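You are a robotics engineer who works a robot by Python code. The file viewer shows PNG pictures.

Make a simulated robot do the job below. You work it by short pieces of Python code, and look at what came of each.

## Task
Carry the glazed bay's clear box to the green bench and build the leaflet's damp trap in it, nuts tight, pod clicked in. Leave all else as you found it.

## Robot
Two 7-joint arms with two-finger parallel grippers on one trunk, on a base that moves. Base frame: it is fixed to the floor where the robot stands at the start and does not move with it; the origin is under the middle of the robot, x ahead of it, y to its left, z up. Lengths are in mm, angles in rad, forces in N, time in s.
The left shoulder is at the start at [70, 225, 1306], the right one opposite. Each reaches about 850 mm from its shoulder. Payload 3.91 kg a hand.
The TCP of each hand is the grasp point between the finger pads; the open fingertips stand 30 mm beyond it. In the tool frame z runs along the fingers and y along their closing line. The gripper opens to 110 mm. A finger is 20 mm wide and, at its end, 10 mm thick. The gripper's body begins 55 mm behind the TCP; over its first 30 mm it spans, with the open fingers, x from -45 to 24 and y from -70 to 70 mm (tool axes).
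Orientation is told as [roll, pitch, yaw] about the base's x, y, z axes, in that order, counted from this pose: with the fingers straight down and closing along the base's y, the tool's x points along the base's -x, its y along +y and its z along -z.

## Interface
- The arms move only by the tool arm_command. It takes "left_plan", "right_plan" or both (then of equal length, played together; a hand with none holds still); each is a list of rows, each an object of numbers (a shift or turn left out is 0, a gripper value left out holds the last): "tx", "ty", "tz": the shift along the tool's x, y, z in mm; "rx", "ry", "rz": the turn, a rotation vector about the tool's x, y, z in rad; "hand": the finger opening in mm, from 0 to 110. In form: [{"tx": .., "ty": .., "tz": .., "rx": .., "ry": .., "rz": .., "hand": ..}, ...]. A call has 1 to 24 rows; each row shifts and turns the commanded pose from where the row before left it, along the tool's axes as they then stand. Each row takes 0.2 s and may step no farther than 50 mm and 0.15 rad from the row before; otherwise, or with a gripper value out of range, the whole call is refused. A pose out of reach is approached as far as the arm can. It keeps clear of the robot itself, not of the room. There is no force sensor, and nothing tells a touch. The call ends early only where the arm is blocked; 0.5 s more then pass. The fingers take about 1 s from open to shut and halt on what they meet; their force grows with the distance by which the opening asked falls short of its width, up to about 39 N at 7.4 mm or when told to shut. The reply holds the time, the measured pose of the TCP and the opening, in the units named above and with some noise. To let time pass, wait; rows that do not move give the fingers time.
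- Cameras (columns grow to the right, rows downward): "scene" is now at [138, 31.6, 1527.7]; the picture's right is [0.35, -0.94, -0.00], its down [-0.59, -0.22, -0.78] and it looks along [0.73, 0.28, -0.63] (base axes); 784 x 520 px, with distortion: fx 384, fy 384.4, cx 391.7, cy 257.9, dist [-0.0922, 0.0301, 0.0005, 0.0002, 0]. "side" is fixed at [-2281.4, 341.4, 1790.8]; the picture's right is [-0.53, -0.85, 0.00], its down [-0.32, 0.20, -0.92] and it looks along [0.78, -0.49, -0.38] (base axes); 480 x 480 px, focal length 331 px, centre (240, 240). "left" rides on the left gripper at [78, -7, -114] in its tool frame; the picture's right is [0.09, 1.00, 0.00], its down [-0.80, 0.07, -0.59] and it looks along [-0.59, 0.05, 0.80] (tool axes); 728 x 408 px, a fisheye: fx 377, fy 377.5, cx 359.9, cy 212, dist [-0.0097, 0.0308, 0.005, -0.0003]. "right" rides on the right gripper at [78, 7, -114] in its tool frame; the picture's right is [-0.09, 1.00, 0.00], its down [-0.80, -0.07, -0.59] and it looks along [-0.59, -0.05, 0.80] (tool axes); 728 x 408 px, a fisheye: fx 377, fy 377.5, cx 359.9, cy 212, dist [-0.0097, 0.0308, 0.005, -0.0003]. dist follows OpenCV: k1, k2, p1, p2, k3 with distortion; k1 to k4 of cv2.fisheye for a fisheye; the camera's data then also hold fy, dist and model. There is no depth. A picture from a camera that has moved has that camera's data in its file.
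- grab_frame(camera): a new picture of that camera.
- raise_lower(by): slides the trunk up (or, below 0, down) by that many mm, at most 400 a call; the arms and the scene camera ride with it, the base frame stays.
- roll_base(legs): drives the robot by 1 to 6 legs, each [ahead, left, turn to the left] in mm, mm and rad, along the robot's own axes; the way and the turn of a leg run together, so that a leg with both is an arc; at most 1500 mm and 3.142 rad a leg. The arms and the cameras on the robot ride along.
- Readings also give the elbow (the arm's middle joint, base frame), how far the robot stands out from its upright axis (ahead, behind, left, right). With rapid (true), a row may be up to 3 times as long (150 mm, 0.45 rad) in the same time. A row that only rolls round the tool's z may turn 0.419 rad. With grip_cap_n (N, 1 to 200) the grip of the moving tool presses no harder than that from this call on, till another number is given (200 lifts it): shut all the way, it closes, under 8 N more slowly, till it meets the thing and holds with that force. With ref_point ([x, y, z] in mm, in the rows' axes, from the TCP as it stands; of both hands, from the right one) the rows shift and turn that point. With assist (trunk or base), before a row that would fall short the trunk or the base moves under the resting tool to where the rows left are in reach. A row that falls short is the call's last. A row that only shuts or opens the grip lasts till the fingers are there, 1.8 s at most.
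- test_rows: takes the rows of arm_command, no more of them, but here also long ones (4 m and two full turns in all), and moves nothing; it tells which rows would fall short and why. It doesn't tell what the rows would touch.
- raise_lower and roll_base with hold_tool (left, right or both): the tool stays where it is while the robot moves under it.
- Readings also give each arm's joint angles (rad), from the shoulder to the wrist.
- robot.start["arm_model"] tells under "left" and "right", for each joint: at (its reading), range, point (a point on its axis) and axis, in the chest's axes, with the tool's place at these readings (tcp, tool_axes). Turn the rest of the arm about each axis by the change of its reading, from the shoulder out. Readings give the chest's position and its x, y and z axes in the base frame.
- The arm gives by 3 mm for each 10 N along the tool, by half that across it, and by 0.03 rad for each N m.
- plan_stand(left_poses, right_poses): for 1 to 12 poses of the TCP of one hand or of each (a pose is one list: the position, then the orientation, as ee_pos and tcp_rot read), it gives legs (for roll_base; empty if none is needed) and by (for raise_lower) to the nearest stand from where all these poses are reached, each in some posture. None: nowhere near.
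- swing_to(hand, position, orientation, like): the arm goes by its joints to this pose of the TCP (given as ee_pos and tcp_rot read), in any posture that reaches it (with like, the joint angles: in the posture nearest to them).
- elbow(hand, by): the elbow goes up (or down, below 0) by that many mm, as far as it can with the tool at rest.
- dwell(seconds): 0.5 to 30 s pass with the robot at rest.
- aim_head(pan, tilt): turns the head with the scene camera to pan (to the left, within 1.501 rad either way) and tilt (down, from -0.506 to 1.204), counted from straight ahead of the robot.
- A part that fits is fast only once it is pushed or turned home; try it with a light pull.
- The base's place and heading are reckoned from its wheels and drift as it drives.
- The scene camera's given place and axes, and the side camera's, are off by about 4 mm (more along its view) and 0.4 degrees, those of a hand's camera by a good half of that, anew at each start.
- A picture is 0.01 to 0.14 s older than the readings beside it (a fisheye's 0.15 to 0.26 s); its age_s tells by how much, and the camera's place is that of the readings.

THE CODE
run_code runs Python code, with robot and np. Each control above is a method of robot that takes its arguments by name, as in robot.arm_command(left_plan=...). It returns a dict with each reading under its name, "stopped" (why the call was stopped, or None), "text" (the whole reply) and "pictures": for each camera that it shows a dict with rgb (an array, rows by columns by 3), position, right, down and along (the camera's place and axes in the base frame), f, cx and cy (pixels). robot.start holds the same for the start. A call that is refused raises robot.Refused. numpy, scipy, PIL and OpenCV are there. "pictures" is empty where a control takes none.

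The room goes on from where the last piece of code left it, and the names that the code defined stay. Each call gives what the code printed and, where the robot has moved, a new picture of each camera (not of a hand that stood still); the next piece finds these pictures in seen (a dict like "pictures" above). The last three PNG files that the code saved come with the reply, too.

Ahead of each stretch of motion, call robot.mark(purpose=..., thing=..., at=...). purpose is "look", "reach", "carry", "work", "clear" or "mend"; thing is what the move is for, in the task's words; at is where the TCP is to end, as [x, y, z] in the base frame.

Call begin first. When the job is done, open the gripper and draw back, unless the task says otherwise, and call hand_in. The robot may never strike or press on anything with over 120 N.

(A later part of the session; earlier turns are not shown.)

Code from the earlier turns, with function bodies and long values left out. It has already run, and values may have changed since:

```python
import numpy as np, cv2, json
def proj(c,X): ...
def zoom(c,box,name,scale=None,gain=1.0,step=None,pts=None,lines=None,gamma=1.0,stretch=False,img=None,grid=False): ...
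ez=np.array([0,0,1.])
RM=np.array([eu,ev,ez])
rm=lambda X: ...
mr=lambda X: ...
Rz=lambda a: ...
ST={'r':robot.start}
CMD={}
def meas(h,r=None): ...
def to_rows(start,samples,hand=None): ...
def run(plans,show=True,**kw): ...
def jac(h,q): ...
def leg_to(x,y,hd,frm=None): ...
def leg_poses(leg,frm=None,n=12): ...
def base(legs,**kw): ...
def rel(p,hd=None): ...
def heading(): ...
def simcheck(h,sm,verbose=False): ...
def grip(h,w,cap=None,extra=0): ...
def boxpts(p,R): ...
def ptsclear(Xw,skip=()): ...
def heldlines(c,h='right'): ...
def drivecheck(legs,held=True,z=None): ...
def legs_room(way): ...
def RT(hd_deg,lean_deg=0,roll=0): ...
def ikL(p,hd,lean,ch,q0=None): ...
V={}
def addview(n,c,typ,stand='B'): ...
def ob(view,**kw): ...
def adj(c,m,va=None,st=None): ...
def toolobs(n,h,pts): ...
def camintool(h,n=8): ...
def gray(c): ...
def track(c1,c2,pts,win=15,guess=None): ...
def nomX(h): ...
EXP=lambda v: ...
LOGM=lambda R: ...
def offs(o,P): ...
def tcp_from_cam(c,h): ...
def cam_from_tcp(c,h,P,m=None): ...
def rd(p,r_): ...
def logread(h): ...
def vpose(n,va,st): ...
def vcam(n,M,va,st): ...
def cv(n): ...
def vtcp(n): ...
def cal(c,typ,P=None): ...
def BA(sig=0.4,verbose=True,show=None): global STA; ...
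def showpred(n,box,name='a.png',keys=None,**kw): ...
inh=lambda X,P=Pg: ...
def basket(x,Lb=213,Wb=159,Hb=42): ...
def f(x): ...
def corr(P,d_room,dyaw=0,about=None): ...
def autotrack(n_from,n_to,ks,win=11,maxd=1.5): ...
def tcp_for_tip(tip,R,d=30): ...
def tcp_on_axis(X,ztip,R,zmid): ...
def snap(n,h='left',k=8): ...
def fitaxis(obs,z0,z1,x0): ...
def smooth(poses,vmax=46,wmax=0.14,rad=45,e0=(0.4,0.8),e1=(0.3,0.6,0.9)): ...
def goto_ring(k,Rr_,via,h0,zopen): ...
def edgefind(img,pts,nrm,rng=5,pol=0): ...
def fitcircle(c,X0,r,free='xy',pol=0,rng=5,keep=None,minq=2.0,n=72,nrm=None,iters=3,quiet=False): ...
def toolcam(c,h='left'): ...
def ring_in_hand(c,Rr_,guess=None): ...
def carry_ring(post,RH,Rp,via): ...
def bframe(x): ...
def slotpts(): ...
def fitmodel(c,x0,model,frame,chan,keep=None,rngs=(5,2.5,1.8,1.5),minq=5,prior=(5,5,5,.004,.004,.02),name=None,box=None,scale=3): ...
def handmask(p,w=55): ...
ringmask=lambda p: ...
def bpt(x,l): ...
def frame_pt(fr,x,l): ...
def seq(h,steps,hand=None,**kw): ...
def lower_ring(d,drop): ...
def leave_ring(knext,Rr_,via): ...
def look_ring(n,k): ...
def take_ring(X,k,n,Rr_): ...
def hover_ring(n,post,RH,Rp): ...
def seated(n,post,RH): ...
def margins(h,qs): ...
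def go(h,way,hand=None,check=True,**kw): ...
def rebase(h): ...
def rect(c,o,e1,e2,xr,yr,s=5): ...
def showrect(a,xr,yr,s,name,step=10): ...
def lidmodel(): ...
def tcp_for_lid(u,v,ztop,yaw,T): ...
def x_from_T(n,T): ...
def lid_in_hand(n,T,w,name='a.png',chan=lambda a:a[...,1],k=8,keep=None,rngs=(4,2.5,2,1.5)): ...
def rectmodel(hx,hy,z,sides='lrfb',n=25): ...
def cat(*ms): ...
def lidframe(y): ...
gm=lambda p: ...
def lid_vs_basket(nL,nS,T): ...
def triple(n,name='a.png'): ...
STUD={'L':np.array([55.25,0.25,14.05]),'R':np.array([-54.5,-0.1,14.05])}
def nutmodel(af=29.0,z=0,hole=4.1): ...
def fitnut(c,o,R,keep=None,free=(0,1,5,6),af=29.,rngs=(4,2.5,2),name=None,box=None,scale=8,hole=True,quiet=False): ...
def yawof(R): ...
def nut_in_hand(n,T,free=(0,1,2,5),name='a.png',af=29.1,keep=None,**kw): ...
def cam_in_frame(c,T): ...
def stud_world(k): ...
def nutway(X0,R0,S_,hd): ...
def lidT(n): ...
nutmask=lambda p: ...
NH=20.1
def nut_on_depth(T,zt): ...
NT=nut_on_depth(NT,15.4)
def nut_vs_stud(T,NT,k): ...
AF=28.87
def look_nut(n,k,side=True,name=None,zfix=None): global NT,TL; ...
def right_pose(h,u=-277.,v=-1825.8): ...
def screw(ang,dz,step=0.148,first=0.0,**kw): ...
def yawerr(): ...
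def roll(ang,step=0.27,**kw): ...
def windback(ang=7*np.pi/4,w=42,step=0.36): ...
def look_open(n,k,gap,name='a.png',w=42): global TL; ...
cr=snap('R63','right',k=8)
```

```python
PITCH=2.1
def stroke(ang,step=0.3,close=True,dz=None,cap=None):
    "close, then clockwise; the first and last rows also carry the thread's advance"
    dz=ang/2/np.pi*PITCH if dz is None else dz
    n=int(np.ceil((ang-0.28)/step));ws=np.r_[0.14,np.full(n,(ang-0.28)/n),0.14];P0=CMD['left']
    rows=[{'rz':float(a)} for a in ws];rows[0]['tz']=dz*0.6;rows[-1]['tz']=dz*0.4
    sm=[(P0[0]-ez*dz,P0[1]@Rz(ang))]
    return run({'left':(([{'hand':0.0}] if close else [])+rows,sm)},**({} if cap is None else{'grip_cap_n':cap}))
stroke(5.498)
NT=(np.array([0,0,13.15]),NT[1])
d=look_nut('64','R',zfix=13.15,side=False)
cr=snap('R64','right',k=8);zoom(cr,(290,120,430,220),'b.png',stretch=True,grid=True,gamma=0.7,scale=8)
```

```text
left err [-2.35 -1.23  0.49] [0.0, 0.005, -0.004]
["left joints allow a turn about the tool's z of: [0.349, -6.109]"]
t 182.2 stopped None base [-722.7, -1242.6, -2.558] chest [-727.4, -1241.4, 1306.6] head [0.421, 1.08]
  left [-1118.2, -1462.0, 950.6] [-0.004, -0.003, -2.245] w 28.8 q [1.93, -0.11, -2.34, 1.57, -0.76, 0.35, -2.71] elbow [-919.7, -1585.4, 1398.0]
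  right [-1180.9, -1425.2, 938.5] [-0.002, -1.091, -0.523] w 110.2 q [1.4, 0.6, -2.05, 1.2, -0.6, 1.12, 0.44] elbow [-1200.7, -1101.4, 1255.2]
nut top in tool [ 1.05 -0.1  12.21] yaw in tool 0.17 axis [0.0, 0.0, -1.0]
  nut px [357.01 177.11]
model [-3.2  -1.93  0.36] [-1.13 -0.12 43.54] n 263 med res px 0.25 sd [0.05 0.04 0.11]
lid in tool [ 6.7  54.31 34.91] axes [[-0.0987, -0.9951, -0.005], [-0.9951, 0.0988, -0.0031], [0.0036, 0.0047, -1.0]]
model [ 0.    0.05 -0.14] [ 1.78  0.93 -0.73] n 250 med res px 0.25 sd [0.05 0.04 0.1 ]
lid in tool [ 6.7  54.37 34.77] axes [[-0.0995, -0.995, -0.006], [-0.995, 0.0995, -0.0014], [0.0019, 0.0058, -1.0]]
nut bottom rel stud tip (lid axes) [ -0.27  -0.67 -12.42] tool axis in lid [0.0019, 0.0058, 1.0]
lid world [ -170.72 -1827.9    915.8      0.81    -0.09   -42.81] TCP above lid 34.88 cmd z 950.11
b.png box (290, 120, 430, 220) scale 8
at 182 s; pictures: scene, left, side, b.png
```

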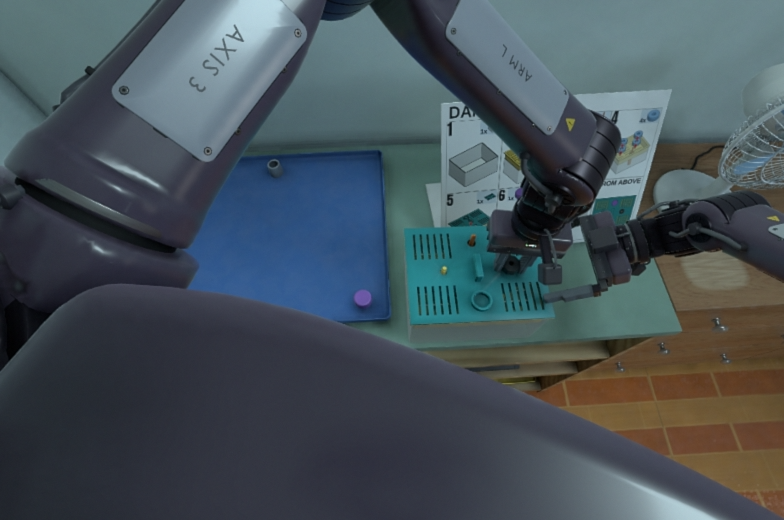

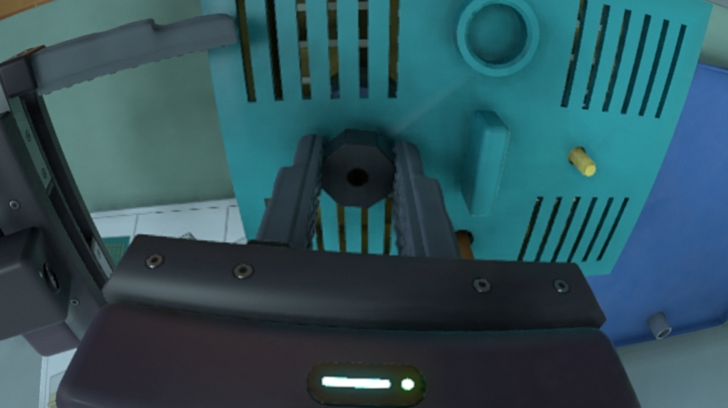

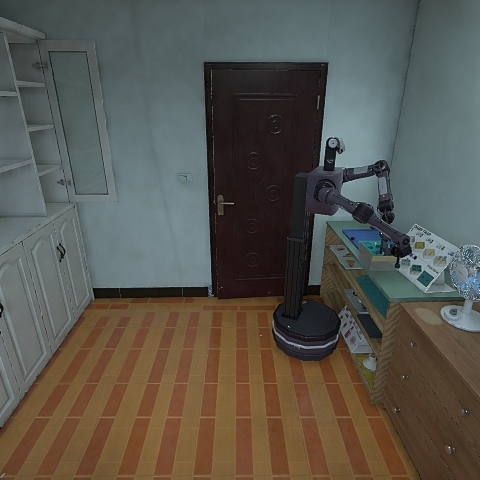

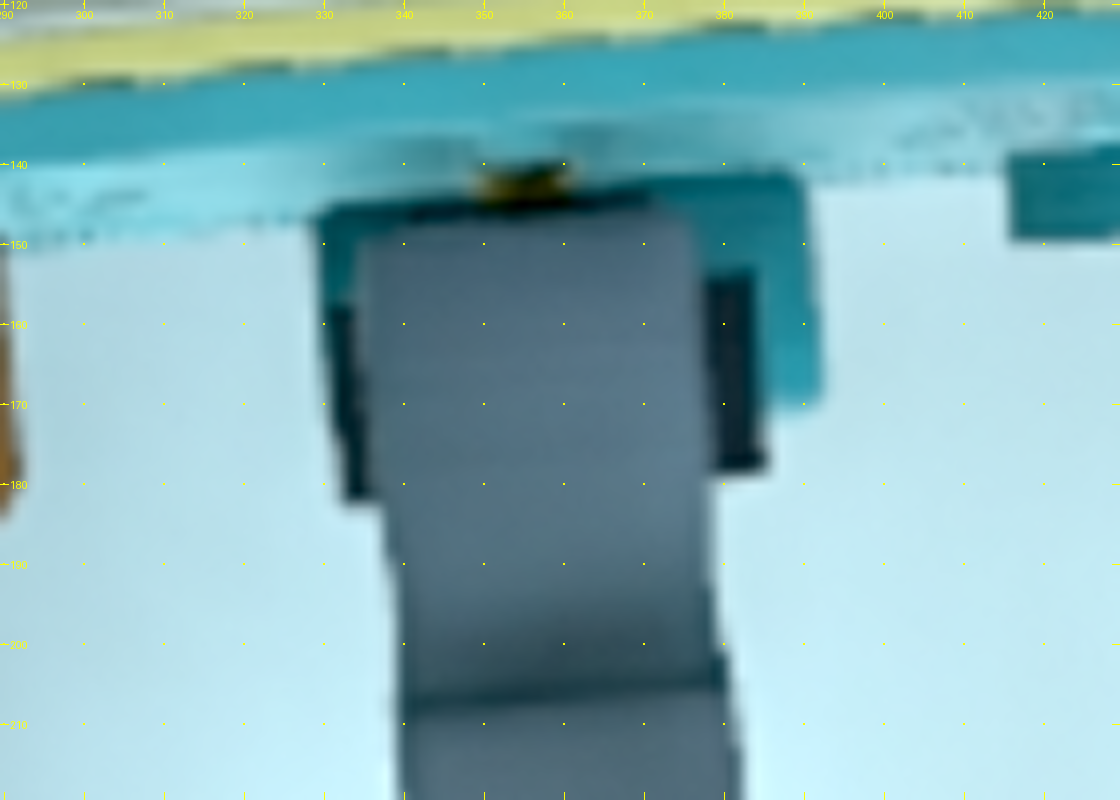

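```python
r=robot.grab_frame(camera='left');print(r['text']);print({k:v for k,v in r['pictures']['left'].items() if k!='rgb'})
d=look_nut('65','R',zfix=13.15,side=False)
print(np.abs(V['L65'][0]['rgb']-V['L64'][0]['rgb']).mean())
```

```text
taken
{'position': array([-1074.4, -1396.9,  1064.3]), 'right': array([ 0.83, -0.55, -0.  ]), 'down': array([-0.44, -0.67,  0.6 ]), 'along': array([-0.33, -0.5 , -0.8 ]), 'f': 377.0, 'cx': 359.9, 'cy': 212.0, 'fy': 377.5, 'dist': array([-0.01,  0.03,  0.01, -0.  ]), 'model': 'fisheye', 'age_s': 0.203}
nut top in tool [ 0.95 -0.1  12.34] yaw in tool -0.03 axis [0.0, 0.0, -1.0]
  nut px [357.   177.13]
model [-3.19 -1.95  0.35] [-1.08 -0.42 43.77] n 263 med res px 0.25 sd [0.05 0.04 0.12]
lid in tool [ 6.71 54.3  34.89] axes [[-0.0985, -0.9951, -0.0047], [-0.9951, 0.0985, -0.0031], [0.0035, 0.0044, -1.0]]
model [-0.01  0.06 -0.13] [ 1.77  1.17 -0.92] n 250 med res px 0.25 sd [0.05 0.04 0.1 ]
lid in tool [ 6.71 54.36 34.76] axes [[-0.0994, -0.995, -0.0059], [-0.995, 0.0994, -0.0013], [0.0019, 0.0057, -1.0]]
nut bottom rel stud tip (lid axes) [ -0.27  -0.69 -12.43] tool axis in lid [0.0019, 0.0057, 1.0]
lid world [ -170.72 -1827.9    915.81     0.8     -0.01   -42.85] TCP above lid 34.87 cmd z 950.11
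0.37674248
at 182 s; pictures: none, as the robot has not moved
```

```python
def stroke(ang,step=0.3,close=True,dz=None,cap=None,still=2):
    "close, then clockwise; the first and last rows also carry the thread's advance"
    dz=ang/2/np.pi*PITCH if dz is None else dz
    n=int(np.ceil((ang-0.28)/step));ws=np.r_[0.14,np.full(n,(ang-0.28)/n),0.14];P0=CMD['left']
    rows=[{'rz':float(a)} for a in ws];rows[0]['tz']=dz*0.6;rows[-1]['tz']=dz*0.4
    sm=[(P0[0]-ez*dz,P0[1]@Rz(ang))]
    return run({'left':(([{'hand':0.0}] if close else [])+rows+[{'tx':0.0}]*still,sm)},**({} if cap is None else{'grip_cap_n':cap}))
windback()
stroke(4.0,dz=1.0,still=1)
def side_nut(n,box=(290,120,430,220)):
    cr=snap('R'+n,'right',k=8);zoom(cr,box,'b.png',stretch=True,grid=True,gamma=0.7,scale=8)
d=look_nut('66','R',zfix=13.15,side=False);side_nut('66')
```

```text
left err [ 1.05 -2.13  0.59] [-0.002, -0.001, 0.002]
["left joints allow a turn about the tool's z of: [5.934, -0.524]"]
t 186.7 stopped None base [-722.7, -1242.6, -2.558] chest [-727.7, -1242.1, 1308.5] head [0.421, 1.08]
  left [-1114.8, -1462.9, 950.7] [0.002, 0.001, -3.024] w 41.9 q [1.59, 0.08, -1.9, 1.46, -1.25, 0.04, 2.49] elbow [-905.1, -1635.7, 1305.4]
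  right [-1180.5, -1425.4, 938.5] [-0.003, -1.091, -0.523] w 110.2 q [1.4, 0.6, -2.04, 1.19, -0.61, 1.12, 0.42] elbow [-1200.9, -1101.2, 1254.5]
left err [ 0.05 -0.83 -0.51] [0.004, -0.001, -0.011]
["left joints allow a turn about the tool's z of: [1.92, -4.538]"]
t 191.2 stopped None base [-722.7, -1242.5, -2.558] chest [-727.3, -1241.5, 1305.6] head [0.421, 1.08]
  left [-1115.8, -1461.6, 948.6] [0.003, 0.002, -0.754] w 28.8 q [1.88, -0.07, -2.28, 1.56, -0.84, 0.32, -1.27] elbow [-916.6, -1593.5, 1386.6]
  right [-1180.9, -1425.1, 938.5] [-0.003, -1.091, -0.523] w 110.2 q [1.4, 0.6, -2.04, 1.2, -0.62, 1.12, 0.43] elbow [-1200.0, -1100.3, 1251.6]
nut top in tool [-2.87  0.28 16.48] yaw in tool 1.27 axis [0.0, 0.0, -1.0]
  nut px [357.19 179.9 ]
model [-1.58 -0.51  0.11] [ 2.21  2.92 17.28] n 152 med res px 0.3 sd [0.05 0.06 0.22]
lid in tool [-54.3   11.28  33.5 ] axes [[0.9792, -0.203, -0.005], [-0.2029, -0.9792, 0.0037], [-0.0057, -0.0027, -1.0]]
model [ 0.01  0.   -0.19] [ 0.27 -0.53  0.12] n 154 med res px 0.24 sd [0.05 0.06 0.22]
lid in tool [-54.29  11.29  33.32] axes [[0.9792, -0.2028, -0.0045], [-0.2028, -0.9792, 0.004], [-0.0052, -0.003, -1.0]]
nut bottom rel stud tip (lid axes) [ -0.12   0.02 -14.27] tool axis in lid [-0.0052, -0.003, 1.0]
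lid world [ -166.99 -1825.84   916.08    -0.14     3.43   -17.4 ] TCP above lid 33.03 cmd z 949.11
b.png box (290, 120, 430, 220) scale 8
at 191 s; pictures: scene, left, side, b.png
```

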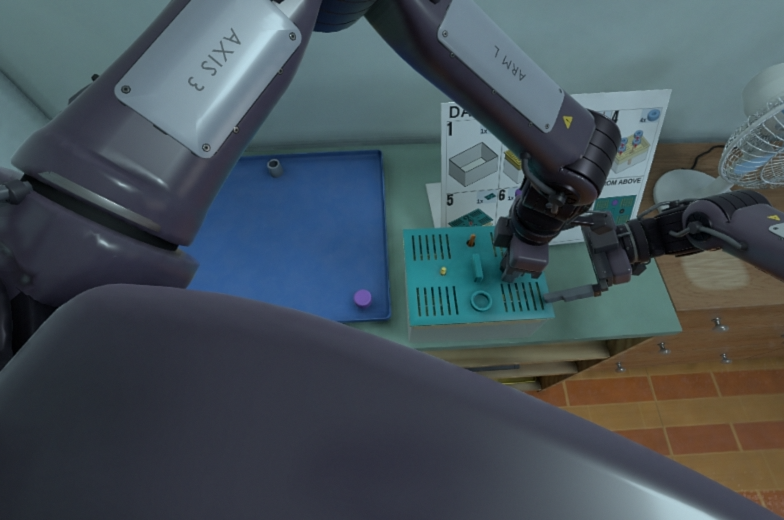

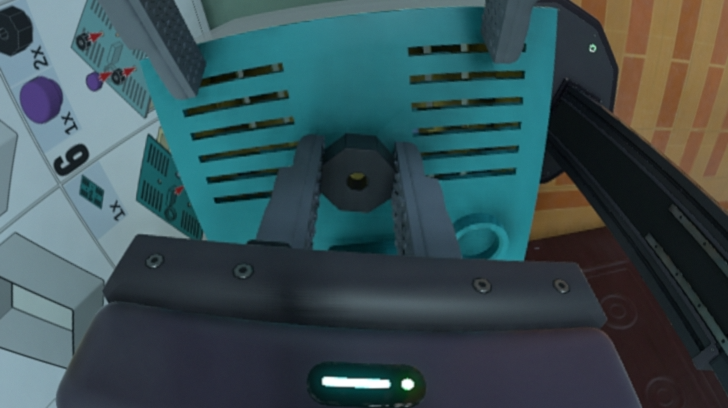

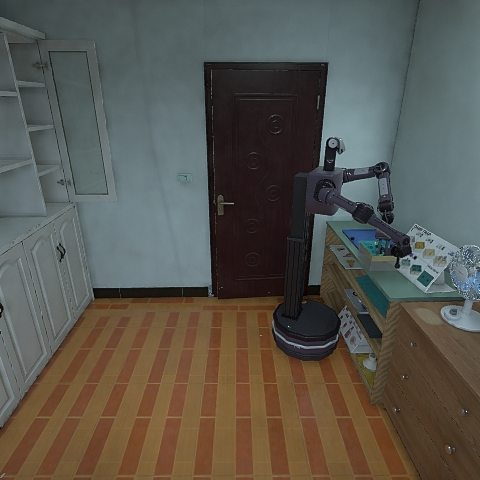

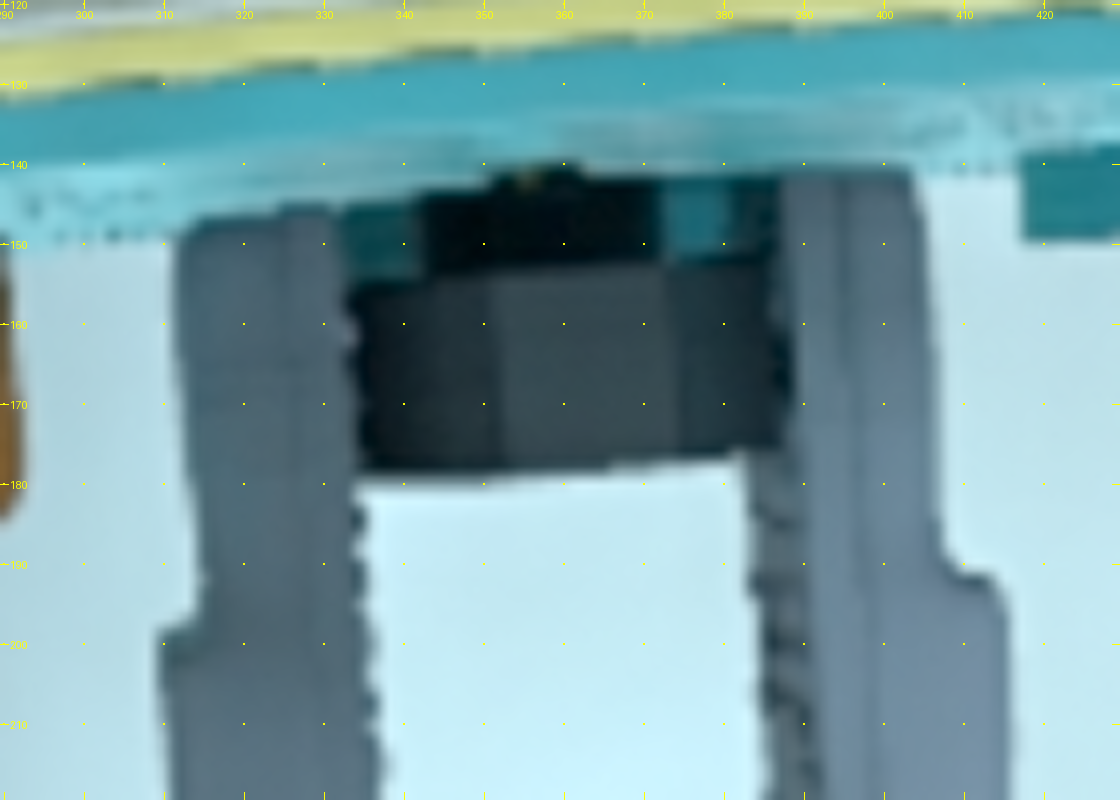

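```python
stroke(1.5,step=0.2,close=False,dz=0.5,still=1)
d=look_nut('67','R',zfix=13.15,side=False);side_nut('67')
zoom(V['L67'][0],(295,115,420,230),'a.png',stretch=True,scale=8,gamma=0.7)
```

```text
left err [ 0.45 -1.83 -0.91] [-0.0, -0.002, -0.005]
["left joints allow a turn about the tool's z of: [0.349, -6.109]"]
t 193.3 stopped None base [-722.7, -1242.6, -2.558] chest [-726.6, -1242.7, 1307.2] head [0.421, 1.08]
  left [-1115.4, -1462.6, 947.7] [0.002, 0.001, -2.248] w 28.8 q [1.93, -0.12, -2.35, 1.57, -0.75, 0.36, -2.71] elbow [-917.2, -1580.8, 1395.3]
  right [-1180.8, -1425.6, 938.5] [-0.003, -1.091, -0.523] w 110.2 q [1.4, 0.6, -2.04, 1.19, -0.61, 1.12, 0.42] elbow [-1200.3, -1101.5, 1254.8]
nut top in tool [-0.45 -0.2  10.99] yaw in tool 0.31 axis [0.0, 0.0, -1.0]
  nut px [356.42 181.9 ]
model [-2.2  -0.35 -0.19] [-0.9   0.14 39.07] n 257 med res px 0.24 sd [0.05 0.04 0.11]
lid in tool [ 5.33 54.22 32.4 ] axes [[-0.1038, -0.9946, 0.0006], [-0.9946, 0.1038, 0.0016], [-0.0016, -0.0005, -1.0]]
model [-0.03  0.07 -0.04] [ 0.66  1.59 -1.49] n 251 med res px 0.26 sd [0.05 0.04 0.1 ]
lid in tool [ 5.29 54.29 32.36] axes [[-0.1053, -0.9944, -0.001], [-0.9944, 0.1053, 0.0022], [-0.0021, 0.0012, -1.0]]
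nut bottom rel stud tip (lid axes) [ -0.34  -1.22 -15.06] tool axis in lid [-0.0021, 0.0012, 1.0]
lid world [ -169.   -1827.17   916.23     1.31    -1.26   -37.58] TCP above lid 32.24 cmd z 948.61
b.png box (290, 120, 430, 220) scale 8
a.png box (295, 115, 420, 230) scale 8
at 193 s; pictures: scene, left, side, b.png, a.png
```

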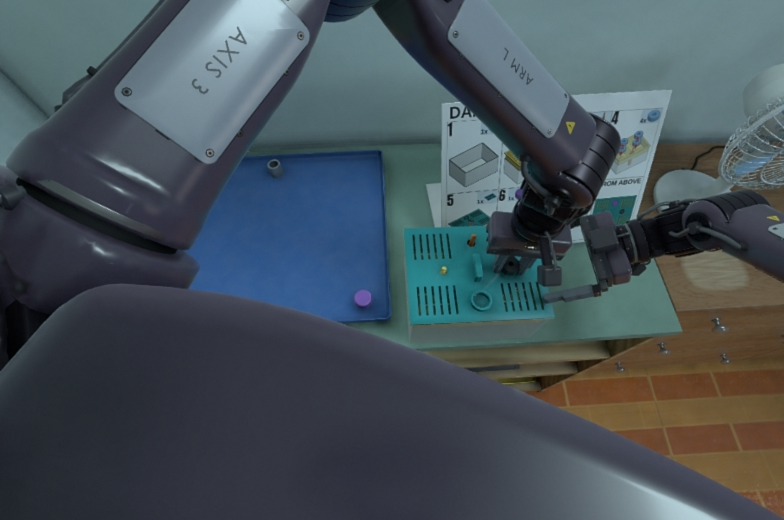

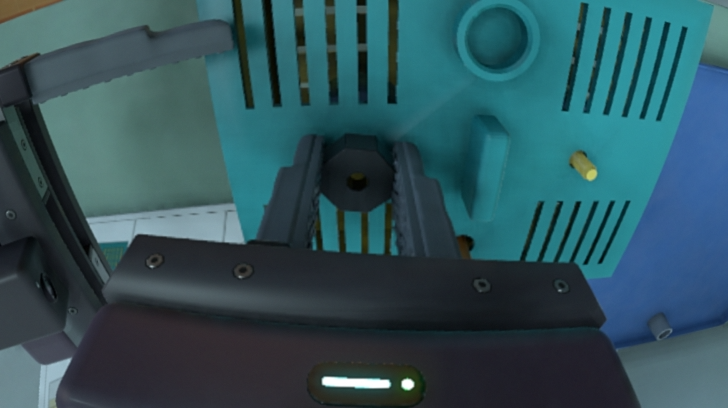

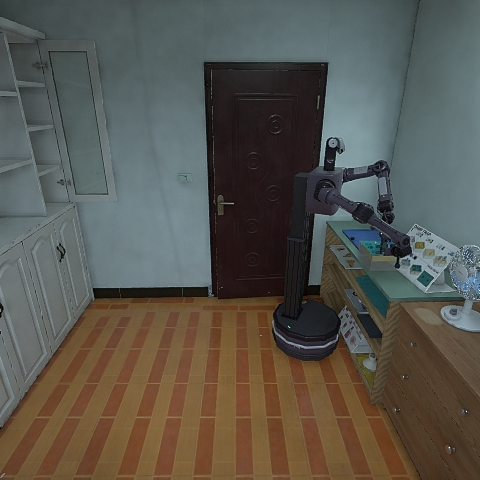

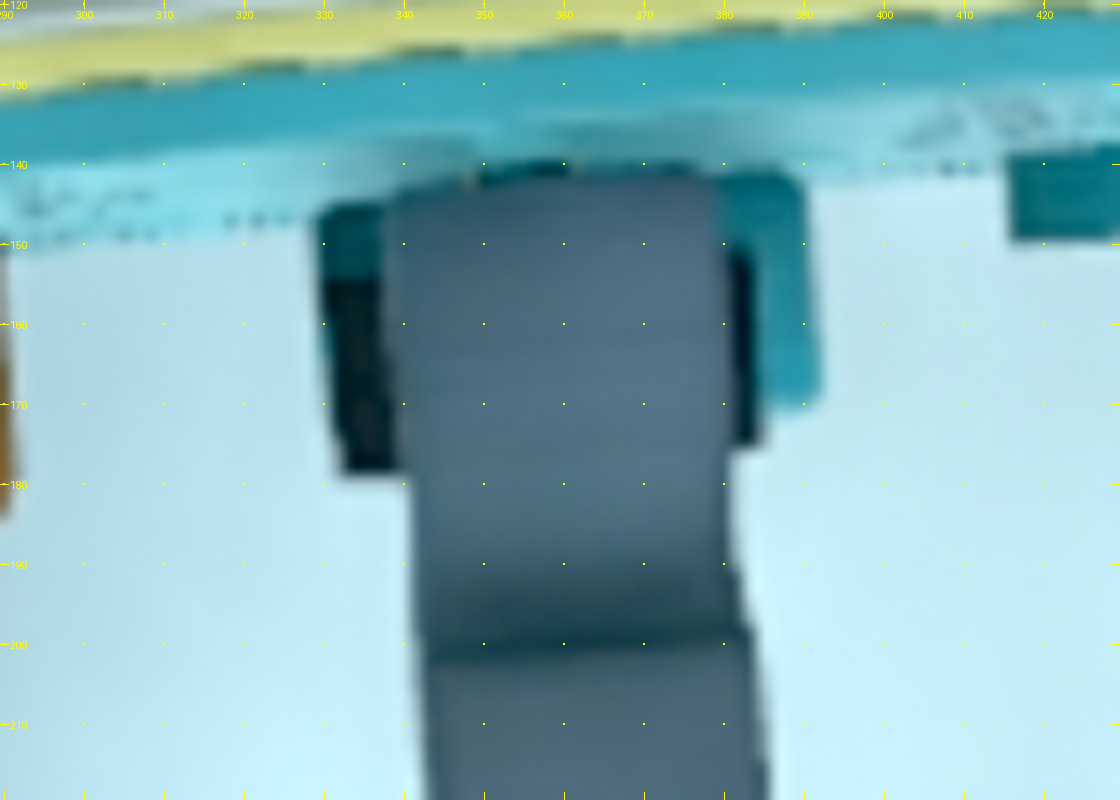

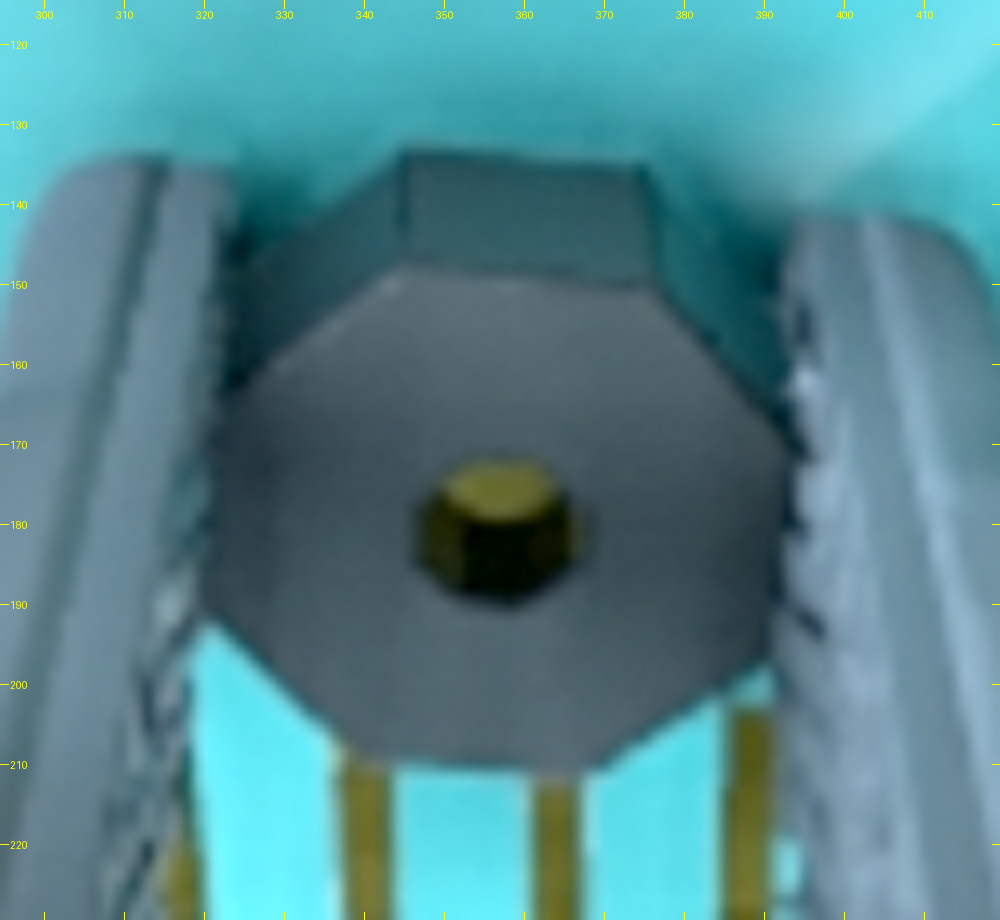

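```python
def windback(ang=7*np.pi/4,w=42,step=0.36,up=0.0,d=(0,0)):
    n=int(np.ceil((ang-0.28)/step));ws=-np.r_[0.14,np.full(n,(ang-0.28)/n),0.14];P0=CMD['left']
    dw=mr([d[0],d[1],up]);t=P0[1].T@dw
    rows=[{'rz':float(a)} for a in ws];rows[0].update(tx=float(t[0]),ty=float(t[1]),tz=float(t[2]))
    return run({'left':([{'hand':float(w)}]+rows,[(P0[0]+dw,P0[1]@Rz(-ang))])})
windback(np.pi,up=1.5)
stroke(1.2,step=0.15,dz=0.3,still=3)
d=look_nut('68','R',zfix=13.15,side=False);side_nut('68')
zoom(V['L68'][0],(295,115,420,230),'a.png',stretch=True,scale=8,gamma=0.7)
```

```text
left err [-0.15 -0.83 -0.31] [-0.005, 0.0, 0.001]
["left joints allow a turn about the tool's z of: [3.491, -2.967]"]
t 196.3 stopped None base [-722.7, -1242.6, -2.558] chest [-725.7, -1241.4, 1305.4] head [0.421, 1.08]
  left [-1116.0, -1461.6, 949.8] [-0.003, 0.004, 0.899] w 41.8 q [1.62, 0.07, -1.93, 1.48, -1.22, 0.07, 0.16] elbow [-910.0, -1633.6, 1313.3]
  right [-1180.6, -1425.2, 938.5] [-0.003, -1.091, -0.523] w 110.2 q [1.4, 0.6, -2.04, 1.19, -0.62, 1.12, 0.42] elbow [-1198.6, -1100.4, 1252.7]
left err [ 1.65 -1.83  1.09] [-0.005, 0.006, -0.0]
["left joints allow a turn about the tool's z of: [2.443, -4.189]"]
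t 199.9 stopped None base [-722.7, -1242.6, -2.558] chest [-726.3, -1242.4, 1306.2] head [0.421, 1.08]
  left [-1114.2, -1462.6, 950.9] [-0.007, 0.004, -0.302] w 28.8 q [1.77, 0.01, -2.12, 1.53, -1.03, 0.21, -0.93] elbow [-912.2, -1616.5, 1352.1]
  right [-1180.5, -1425.7, 938.5] [-0.003, -1.091, -0.523] w 110.2 q [1.4, 0.6, -2.04, 1.19, -0.62, 1.12, 0.43] elbow [-1197.4, -1098.7, 1253.0]
nut top in tool [ 8.27 -0.83 -2.73] yaw in tool 33.26 axis [0.0, 0.0, -1.0]
  nut px [356.33 181.48]
model [ 0.99  0.06 -0.28] [ 0.62 -0.36 -8.6 ] n 169 med res px 0.3 sd [0.05 0.05 0.15]
lid in tool [-51.99 -11.81  34.76] axes [[0.9755, 0.2201, 0.0025], [0.2201, -0.9755, -0.0031], [0.0017, 0.0036, -1.0]]
model [-0.05 -0.05 -0.1 ] [ 0.07 -1.93 -0.1 ] n 166 med res px 0.23 sd [0.05 0.05 0.13]
lid in tool [-52.04 -11.86  34.66] axes [[0.9755, 0.22, 0.0044], [0.22, -0.9755, -0.003], [0.0036, 0.0039, -1.0]]
nut bottom rel stud tip (lid axes) [  2.72   0.42 -12.45] tool axis in lid [0.0036, 0.0039, 1.0]
lid world [ -169.32 -1825.2    916.38    -1.31    -1.96     8.7 ] TCP above lid 34.86 cmd z 949.81
b.png box (290, 120, 430, 220) scale 8
a.png box (295, 115, 420, 230) scale 8
at 200 s; pictures: scene, left, side, b.png, a.png
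```

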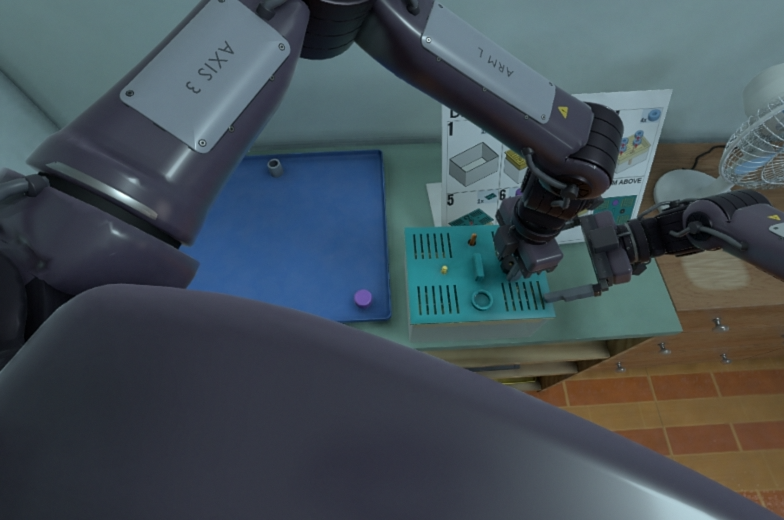

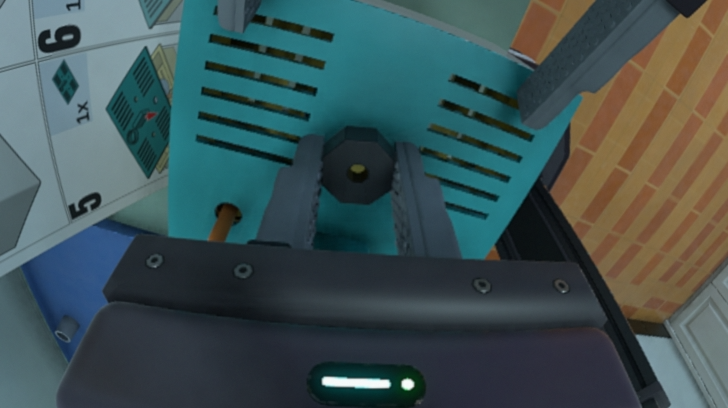

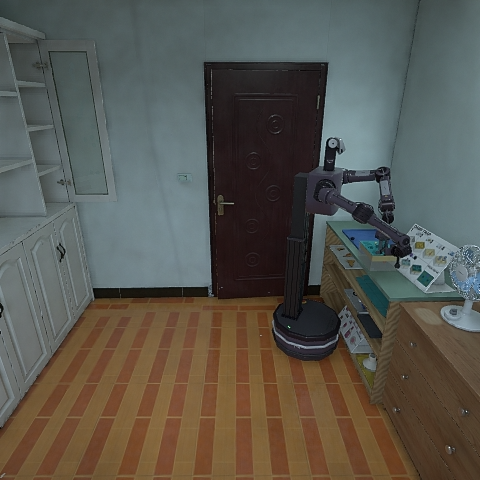

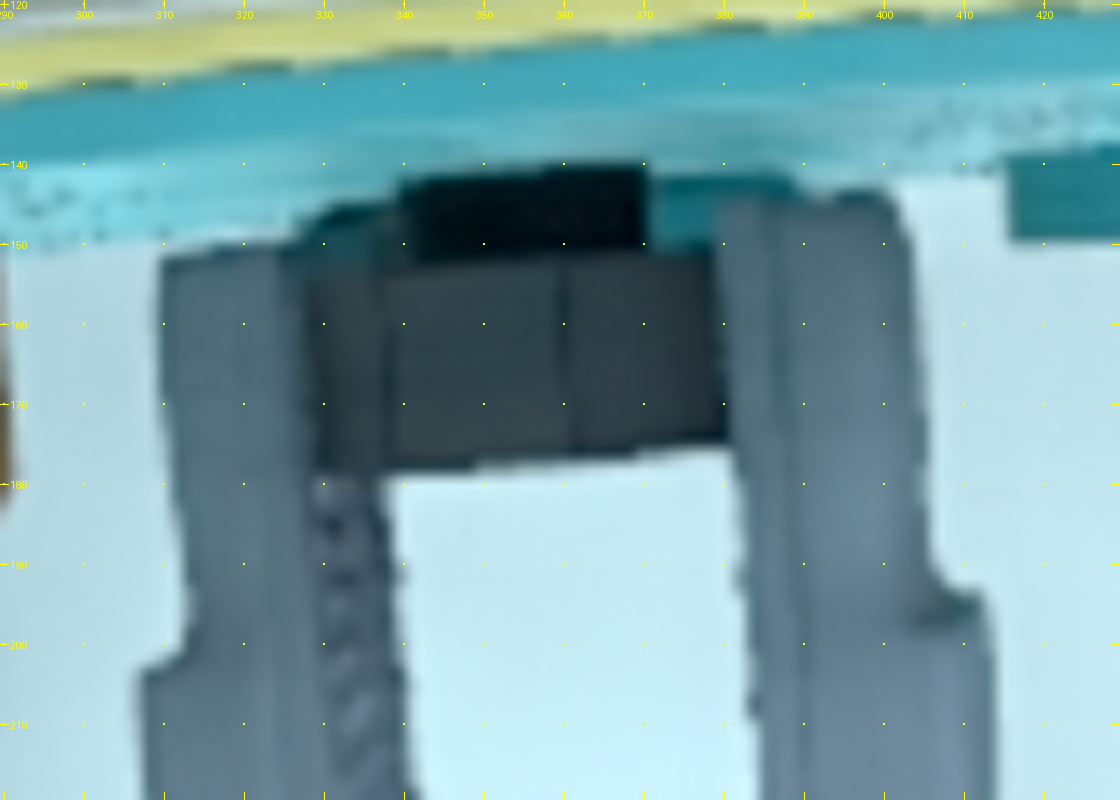

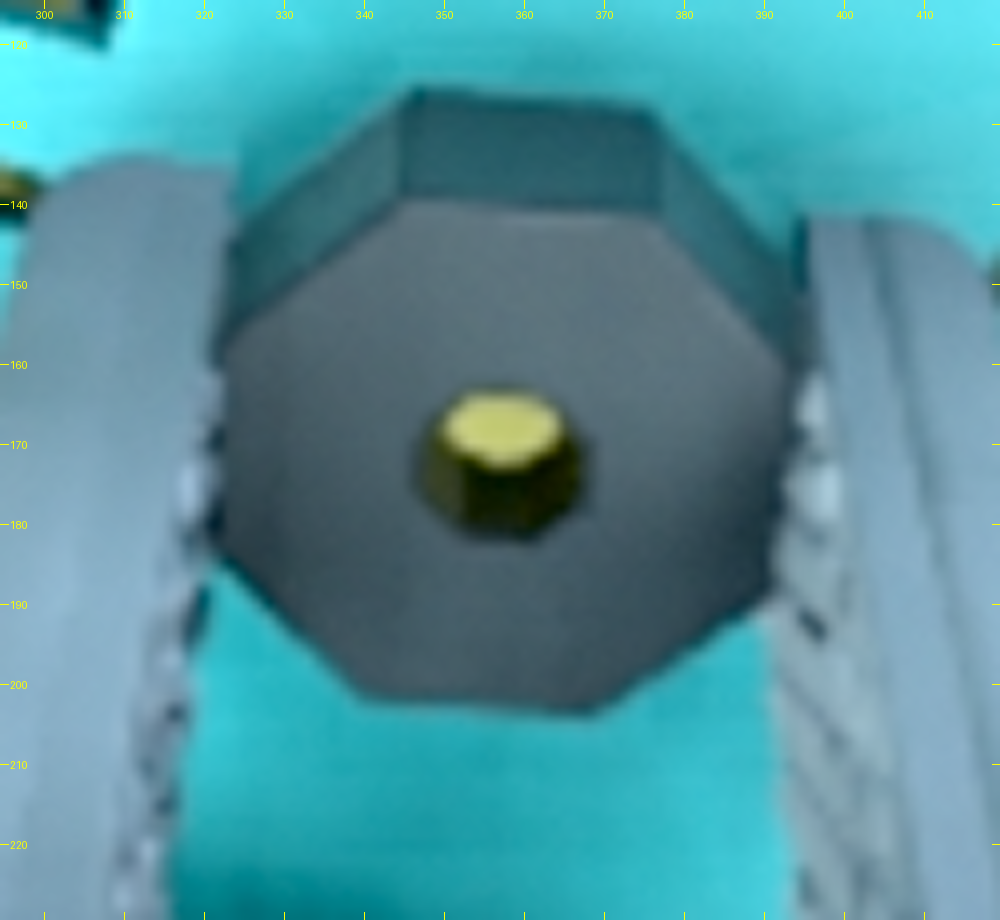

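```python
def look_tight(n,k,gap=0.0,w=29,side=True):
    global TL
    snap('L'+n,k=6);km=lambda p:handmask(p,w)&(p[:,1]>3)&(np.hypot(p[:,0]-357,p[:,1]-165)>52)
    import io,contextlib
    with contextlib.redirect_stdout(io.StringIO()):
        T=lid_in_hand('L'+n,lidT('L'+n),w,chan=lambda a:a[...,1]-a[...,0],k=0,keep=km,rngs=(7,4,2.5),name=None)
        TL=lid_in_hand('L'+n,T,w,chan=lambda a:a[...,1],k=0,keep=km,rngs=(2.5,2,1.5),name=None)
    Rr=TL[1]@Rz(np.pi).T;top=TL[0]+Rr@np.r_[STUD[k][:2],gap+NH]
    ct=toolcam(V['L'+n][0]);best=None
    for yw in(0,-10,10,-20,20):
        T2=fitnut(ct,top,np.diag([1.,-1,-1])@Rz(np.radians(yw)),free=(0,1,5),af=AF,keep=lambda p:np.abs(p[:,0]-356)<31,quiet=True,rngs=(3,2.5,2))
        P,T_,N=nutmodel(AF);p=proj(ct,T2[0]+P@T2[1].T);nn=proj(ct,T2[0]+(P+N*.5)@T2[1].T)-p;nn/=np.linalg.norm(nn,axis=1)[:,None]
        g=lambda q:np.stack([cv2.remap(ct['rgb'][...,c_].astype(np.float32),q[None,:,0].astype(np.float32),q[None,:,1].astype(np.float32),cv2.INTER_LINEAR)[0] for c_ in range(3)],-1)
        sc=np.sqrt(np.linalg.norm(g(p+nn*.8)-g(p-nn*.8),axis=1))[np.abs(p[:,0]-356)<31].mean()
        if best is None or sc>best[0]: best=(sc,T2)
    T2=best[1];a=T2[1][:,0];yt=(np.degrees(np.arctan2(a[1],a[0]))+22.5)%45-22.5;b=Rr.T@a;yl=np.degrees(np.arctan2(b[1],b[0]))%45
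    Pv=vtcp('L'+n);w_=np.r_[rm(Pv[0]+Pv[1]@TL[0]),LOGM(Pv[1]@TL[1]@Rz(np.pi).T@RM)*1000]
    print('nut in tool',T2[0],'twist in fingers %.1f deg'%yt,'| nut yaw on lid (mod 45) %.1f'%yl,'| width',ST['r']['left_width'],'| yaw err mrad %.1f'%(yawerr()*1000),'| tips above lid %.1f'%(-(TL[1].T@TL[0])[2]-30));print('lid world',w_)
    zoom(V['L'+n][0],(295,115,420,230),'a.png',stretch=True,scale=8,gamma=0.7,pts=proj(ct,T2[0]+nutmodel(AF)[0][2::5]@T2[1].T))
    if side: side_nut(n)
    return yl
look_tight('68','R',side=False)
stroke(0.6,step=0.12,close=False,dz=0.2,still=3)
look_tight('69','R')
```

```text
nut in tool [ 1.1   0.1  14.76] twist in fingers 2.6 deg | nut yaw on lid (mod 45) 10.1 | width 28.8 | yaw err mrad -0.3 | tips above lid 4.9
lid world [ -169.32 -1825.2    916.39    -1.26    -2.16     8.75]
a.png box (295, 115, 420, 230) scale 8
left err [ 0.05 -2.43  0.69] [0.001, 0.006, -0.002]
["left joints allow a turn about the tool's z of: [1.745, -4.712]"]
t 201.6 stopped None base [-722.7, -1242.6, -2.558] chest [-726.8, -1242.4, 1306.2] head [0.421, 1.08]
  left [-1115.8, -1463.2, 950.3] [-0.004, 0.004, -0.904] w 28.8 q [1.84, -0.04, -2.22, 1.55, -0.92, 0.28, -1.47] elbow [-915.6, -1606.5, 1376.0]
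  right [-1180.6, -1425.5, 938.4] [-0.002, -1.091, -0.523] w 110.2 q [1.4, 0.6, -2.04, 1.2, -0.62, 1.12, 0.42] elbow [-1197.4, -1098.7, 1253.0]
nut in tool [ 1.32 -0.08 14.51] twist in fingers -1.5 deg | nut yaw on lid (mod 45) 24.7 | width 28.8 | yaw err mrad -2.3 | tips above lid 4.6
lid world [ -170.15 -1826.21   915.45     4.63     8.2      4.74]
a.png box (295, 115, 420, 230) scale 8
b.png box (290, 120, 430, 220) scale 8
at 202 s; pictures: scene, left, side, a.png, b.png
```

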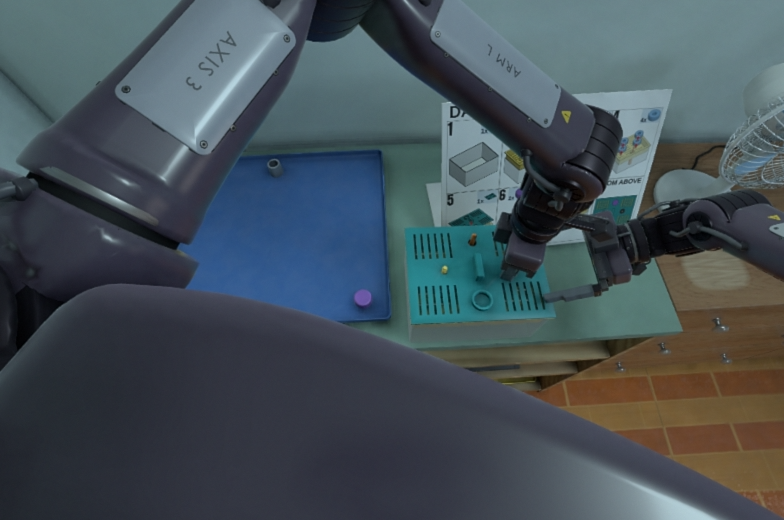

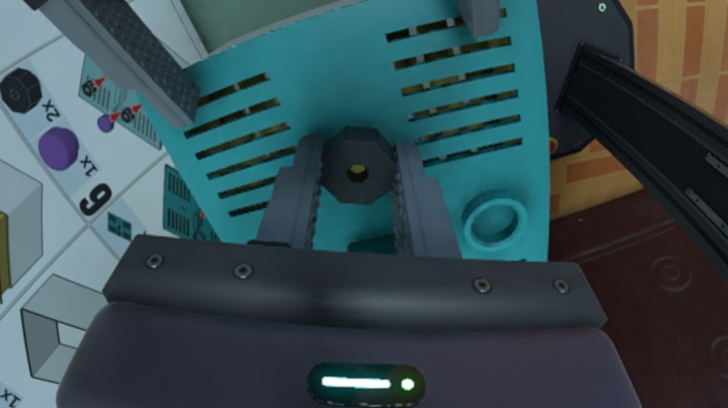

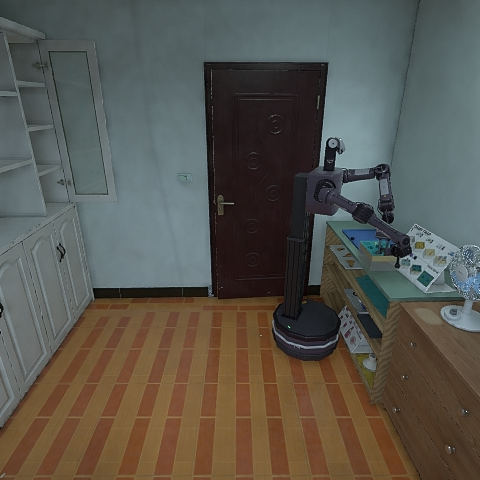

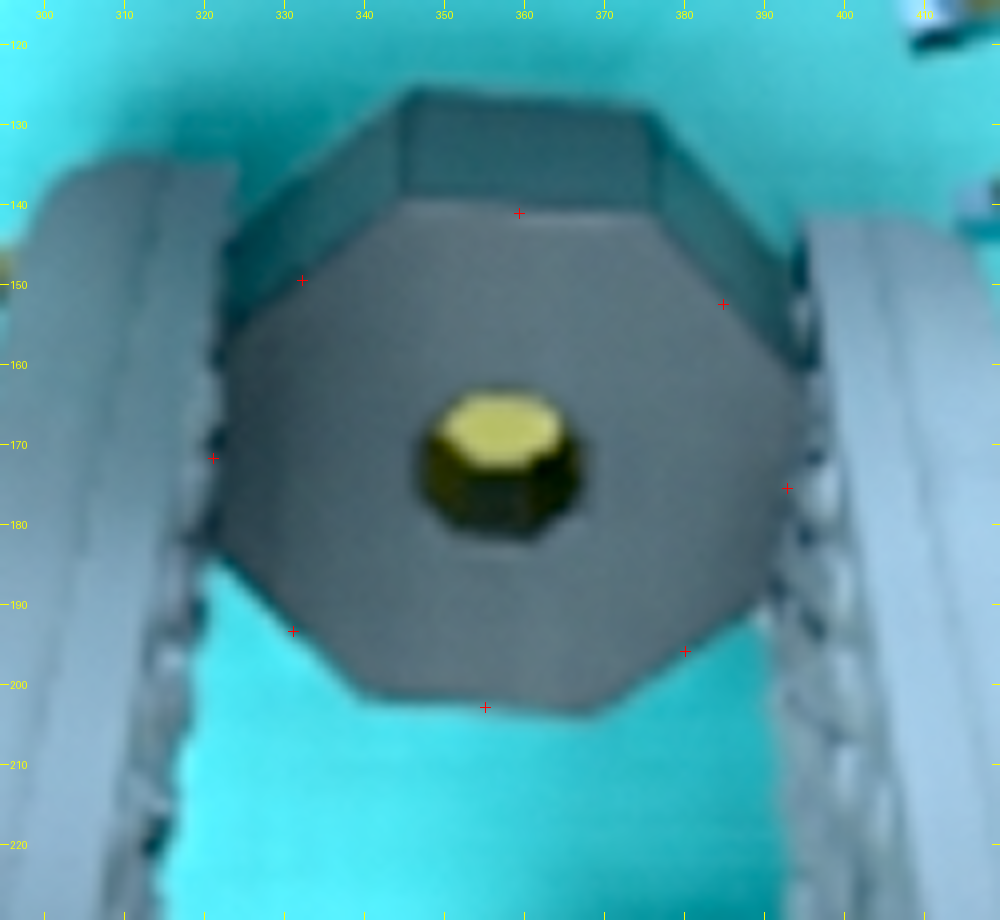

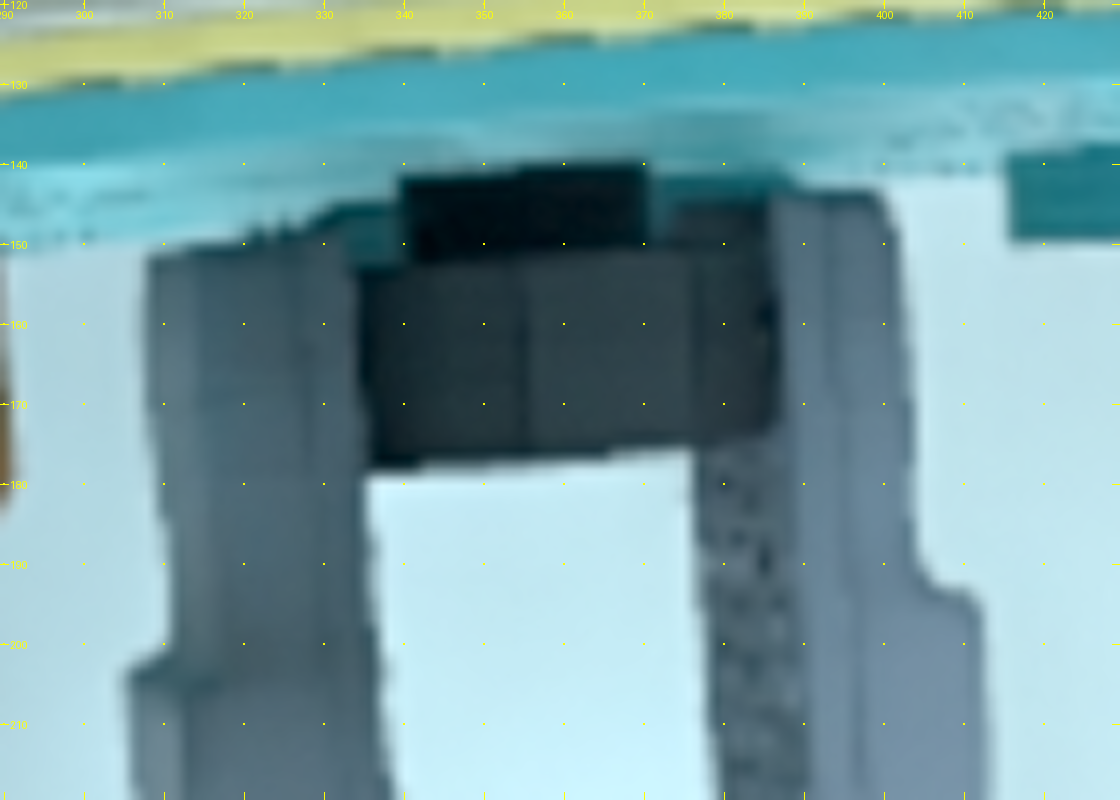

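```python
stroke(0.6,step=0.12,close=False,dz=0.1,still=3)
look_tight('70','R')
```

```text
left err [ 0.75 -1.13  0.39] [0.003, 0.003, -0.004]
["left joints allow a turn about the tool's z of: [1.222, -5.236]"]
t 203.3 stopped None base [-722.7, -1242.6, -2.558] chest [-727.2, -1243.0, 1306.9] head [0.421, 1.08]
  left [-1115.1, -1461.9, 949.9] [-0.003, 0.003, -1.506] w 28.8 q [1.9, -0.08, -2.29, 1.57, -0.82, 0.32, -2.01] elbow [-915.7, -1592.3, 1387.2]
  right [-1180.9, -1425.4, 938.4] [-0.003, -1.091, -0.523] w 110.2 q [1.4, 0.6, -2.04, 1.2, -0.62, 1.12, 0.42] elbow [-1199.6, -1096.9, 1253.0]
nut in tool [ 1.51 -0.22 14.21] twist in fingers 1.5 deg | nut yaw on lid (mod 45) 32.6 | width 28.8 | yaw err mrad -4.3 | tips above lid 4.3
lid world [ -169.32 -1823.5    915.88    -0.61     0.9      1.6 ]
a.png box (295, 115, 420, 230) scale 8
b.png box (290, 120, 430, 220) scale 8
at 203 s; pictures: scene, left, side, a.png, b.png
```

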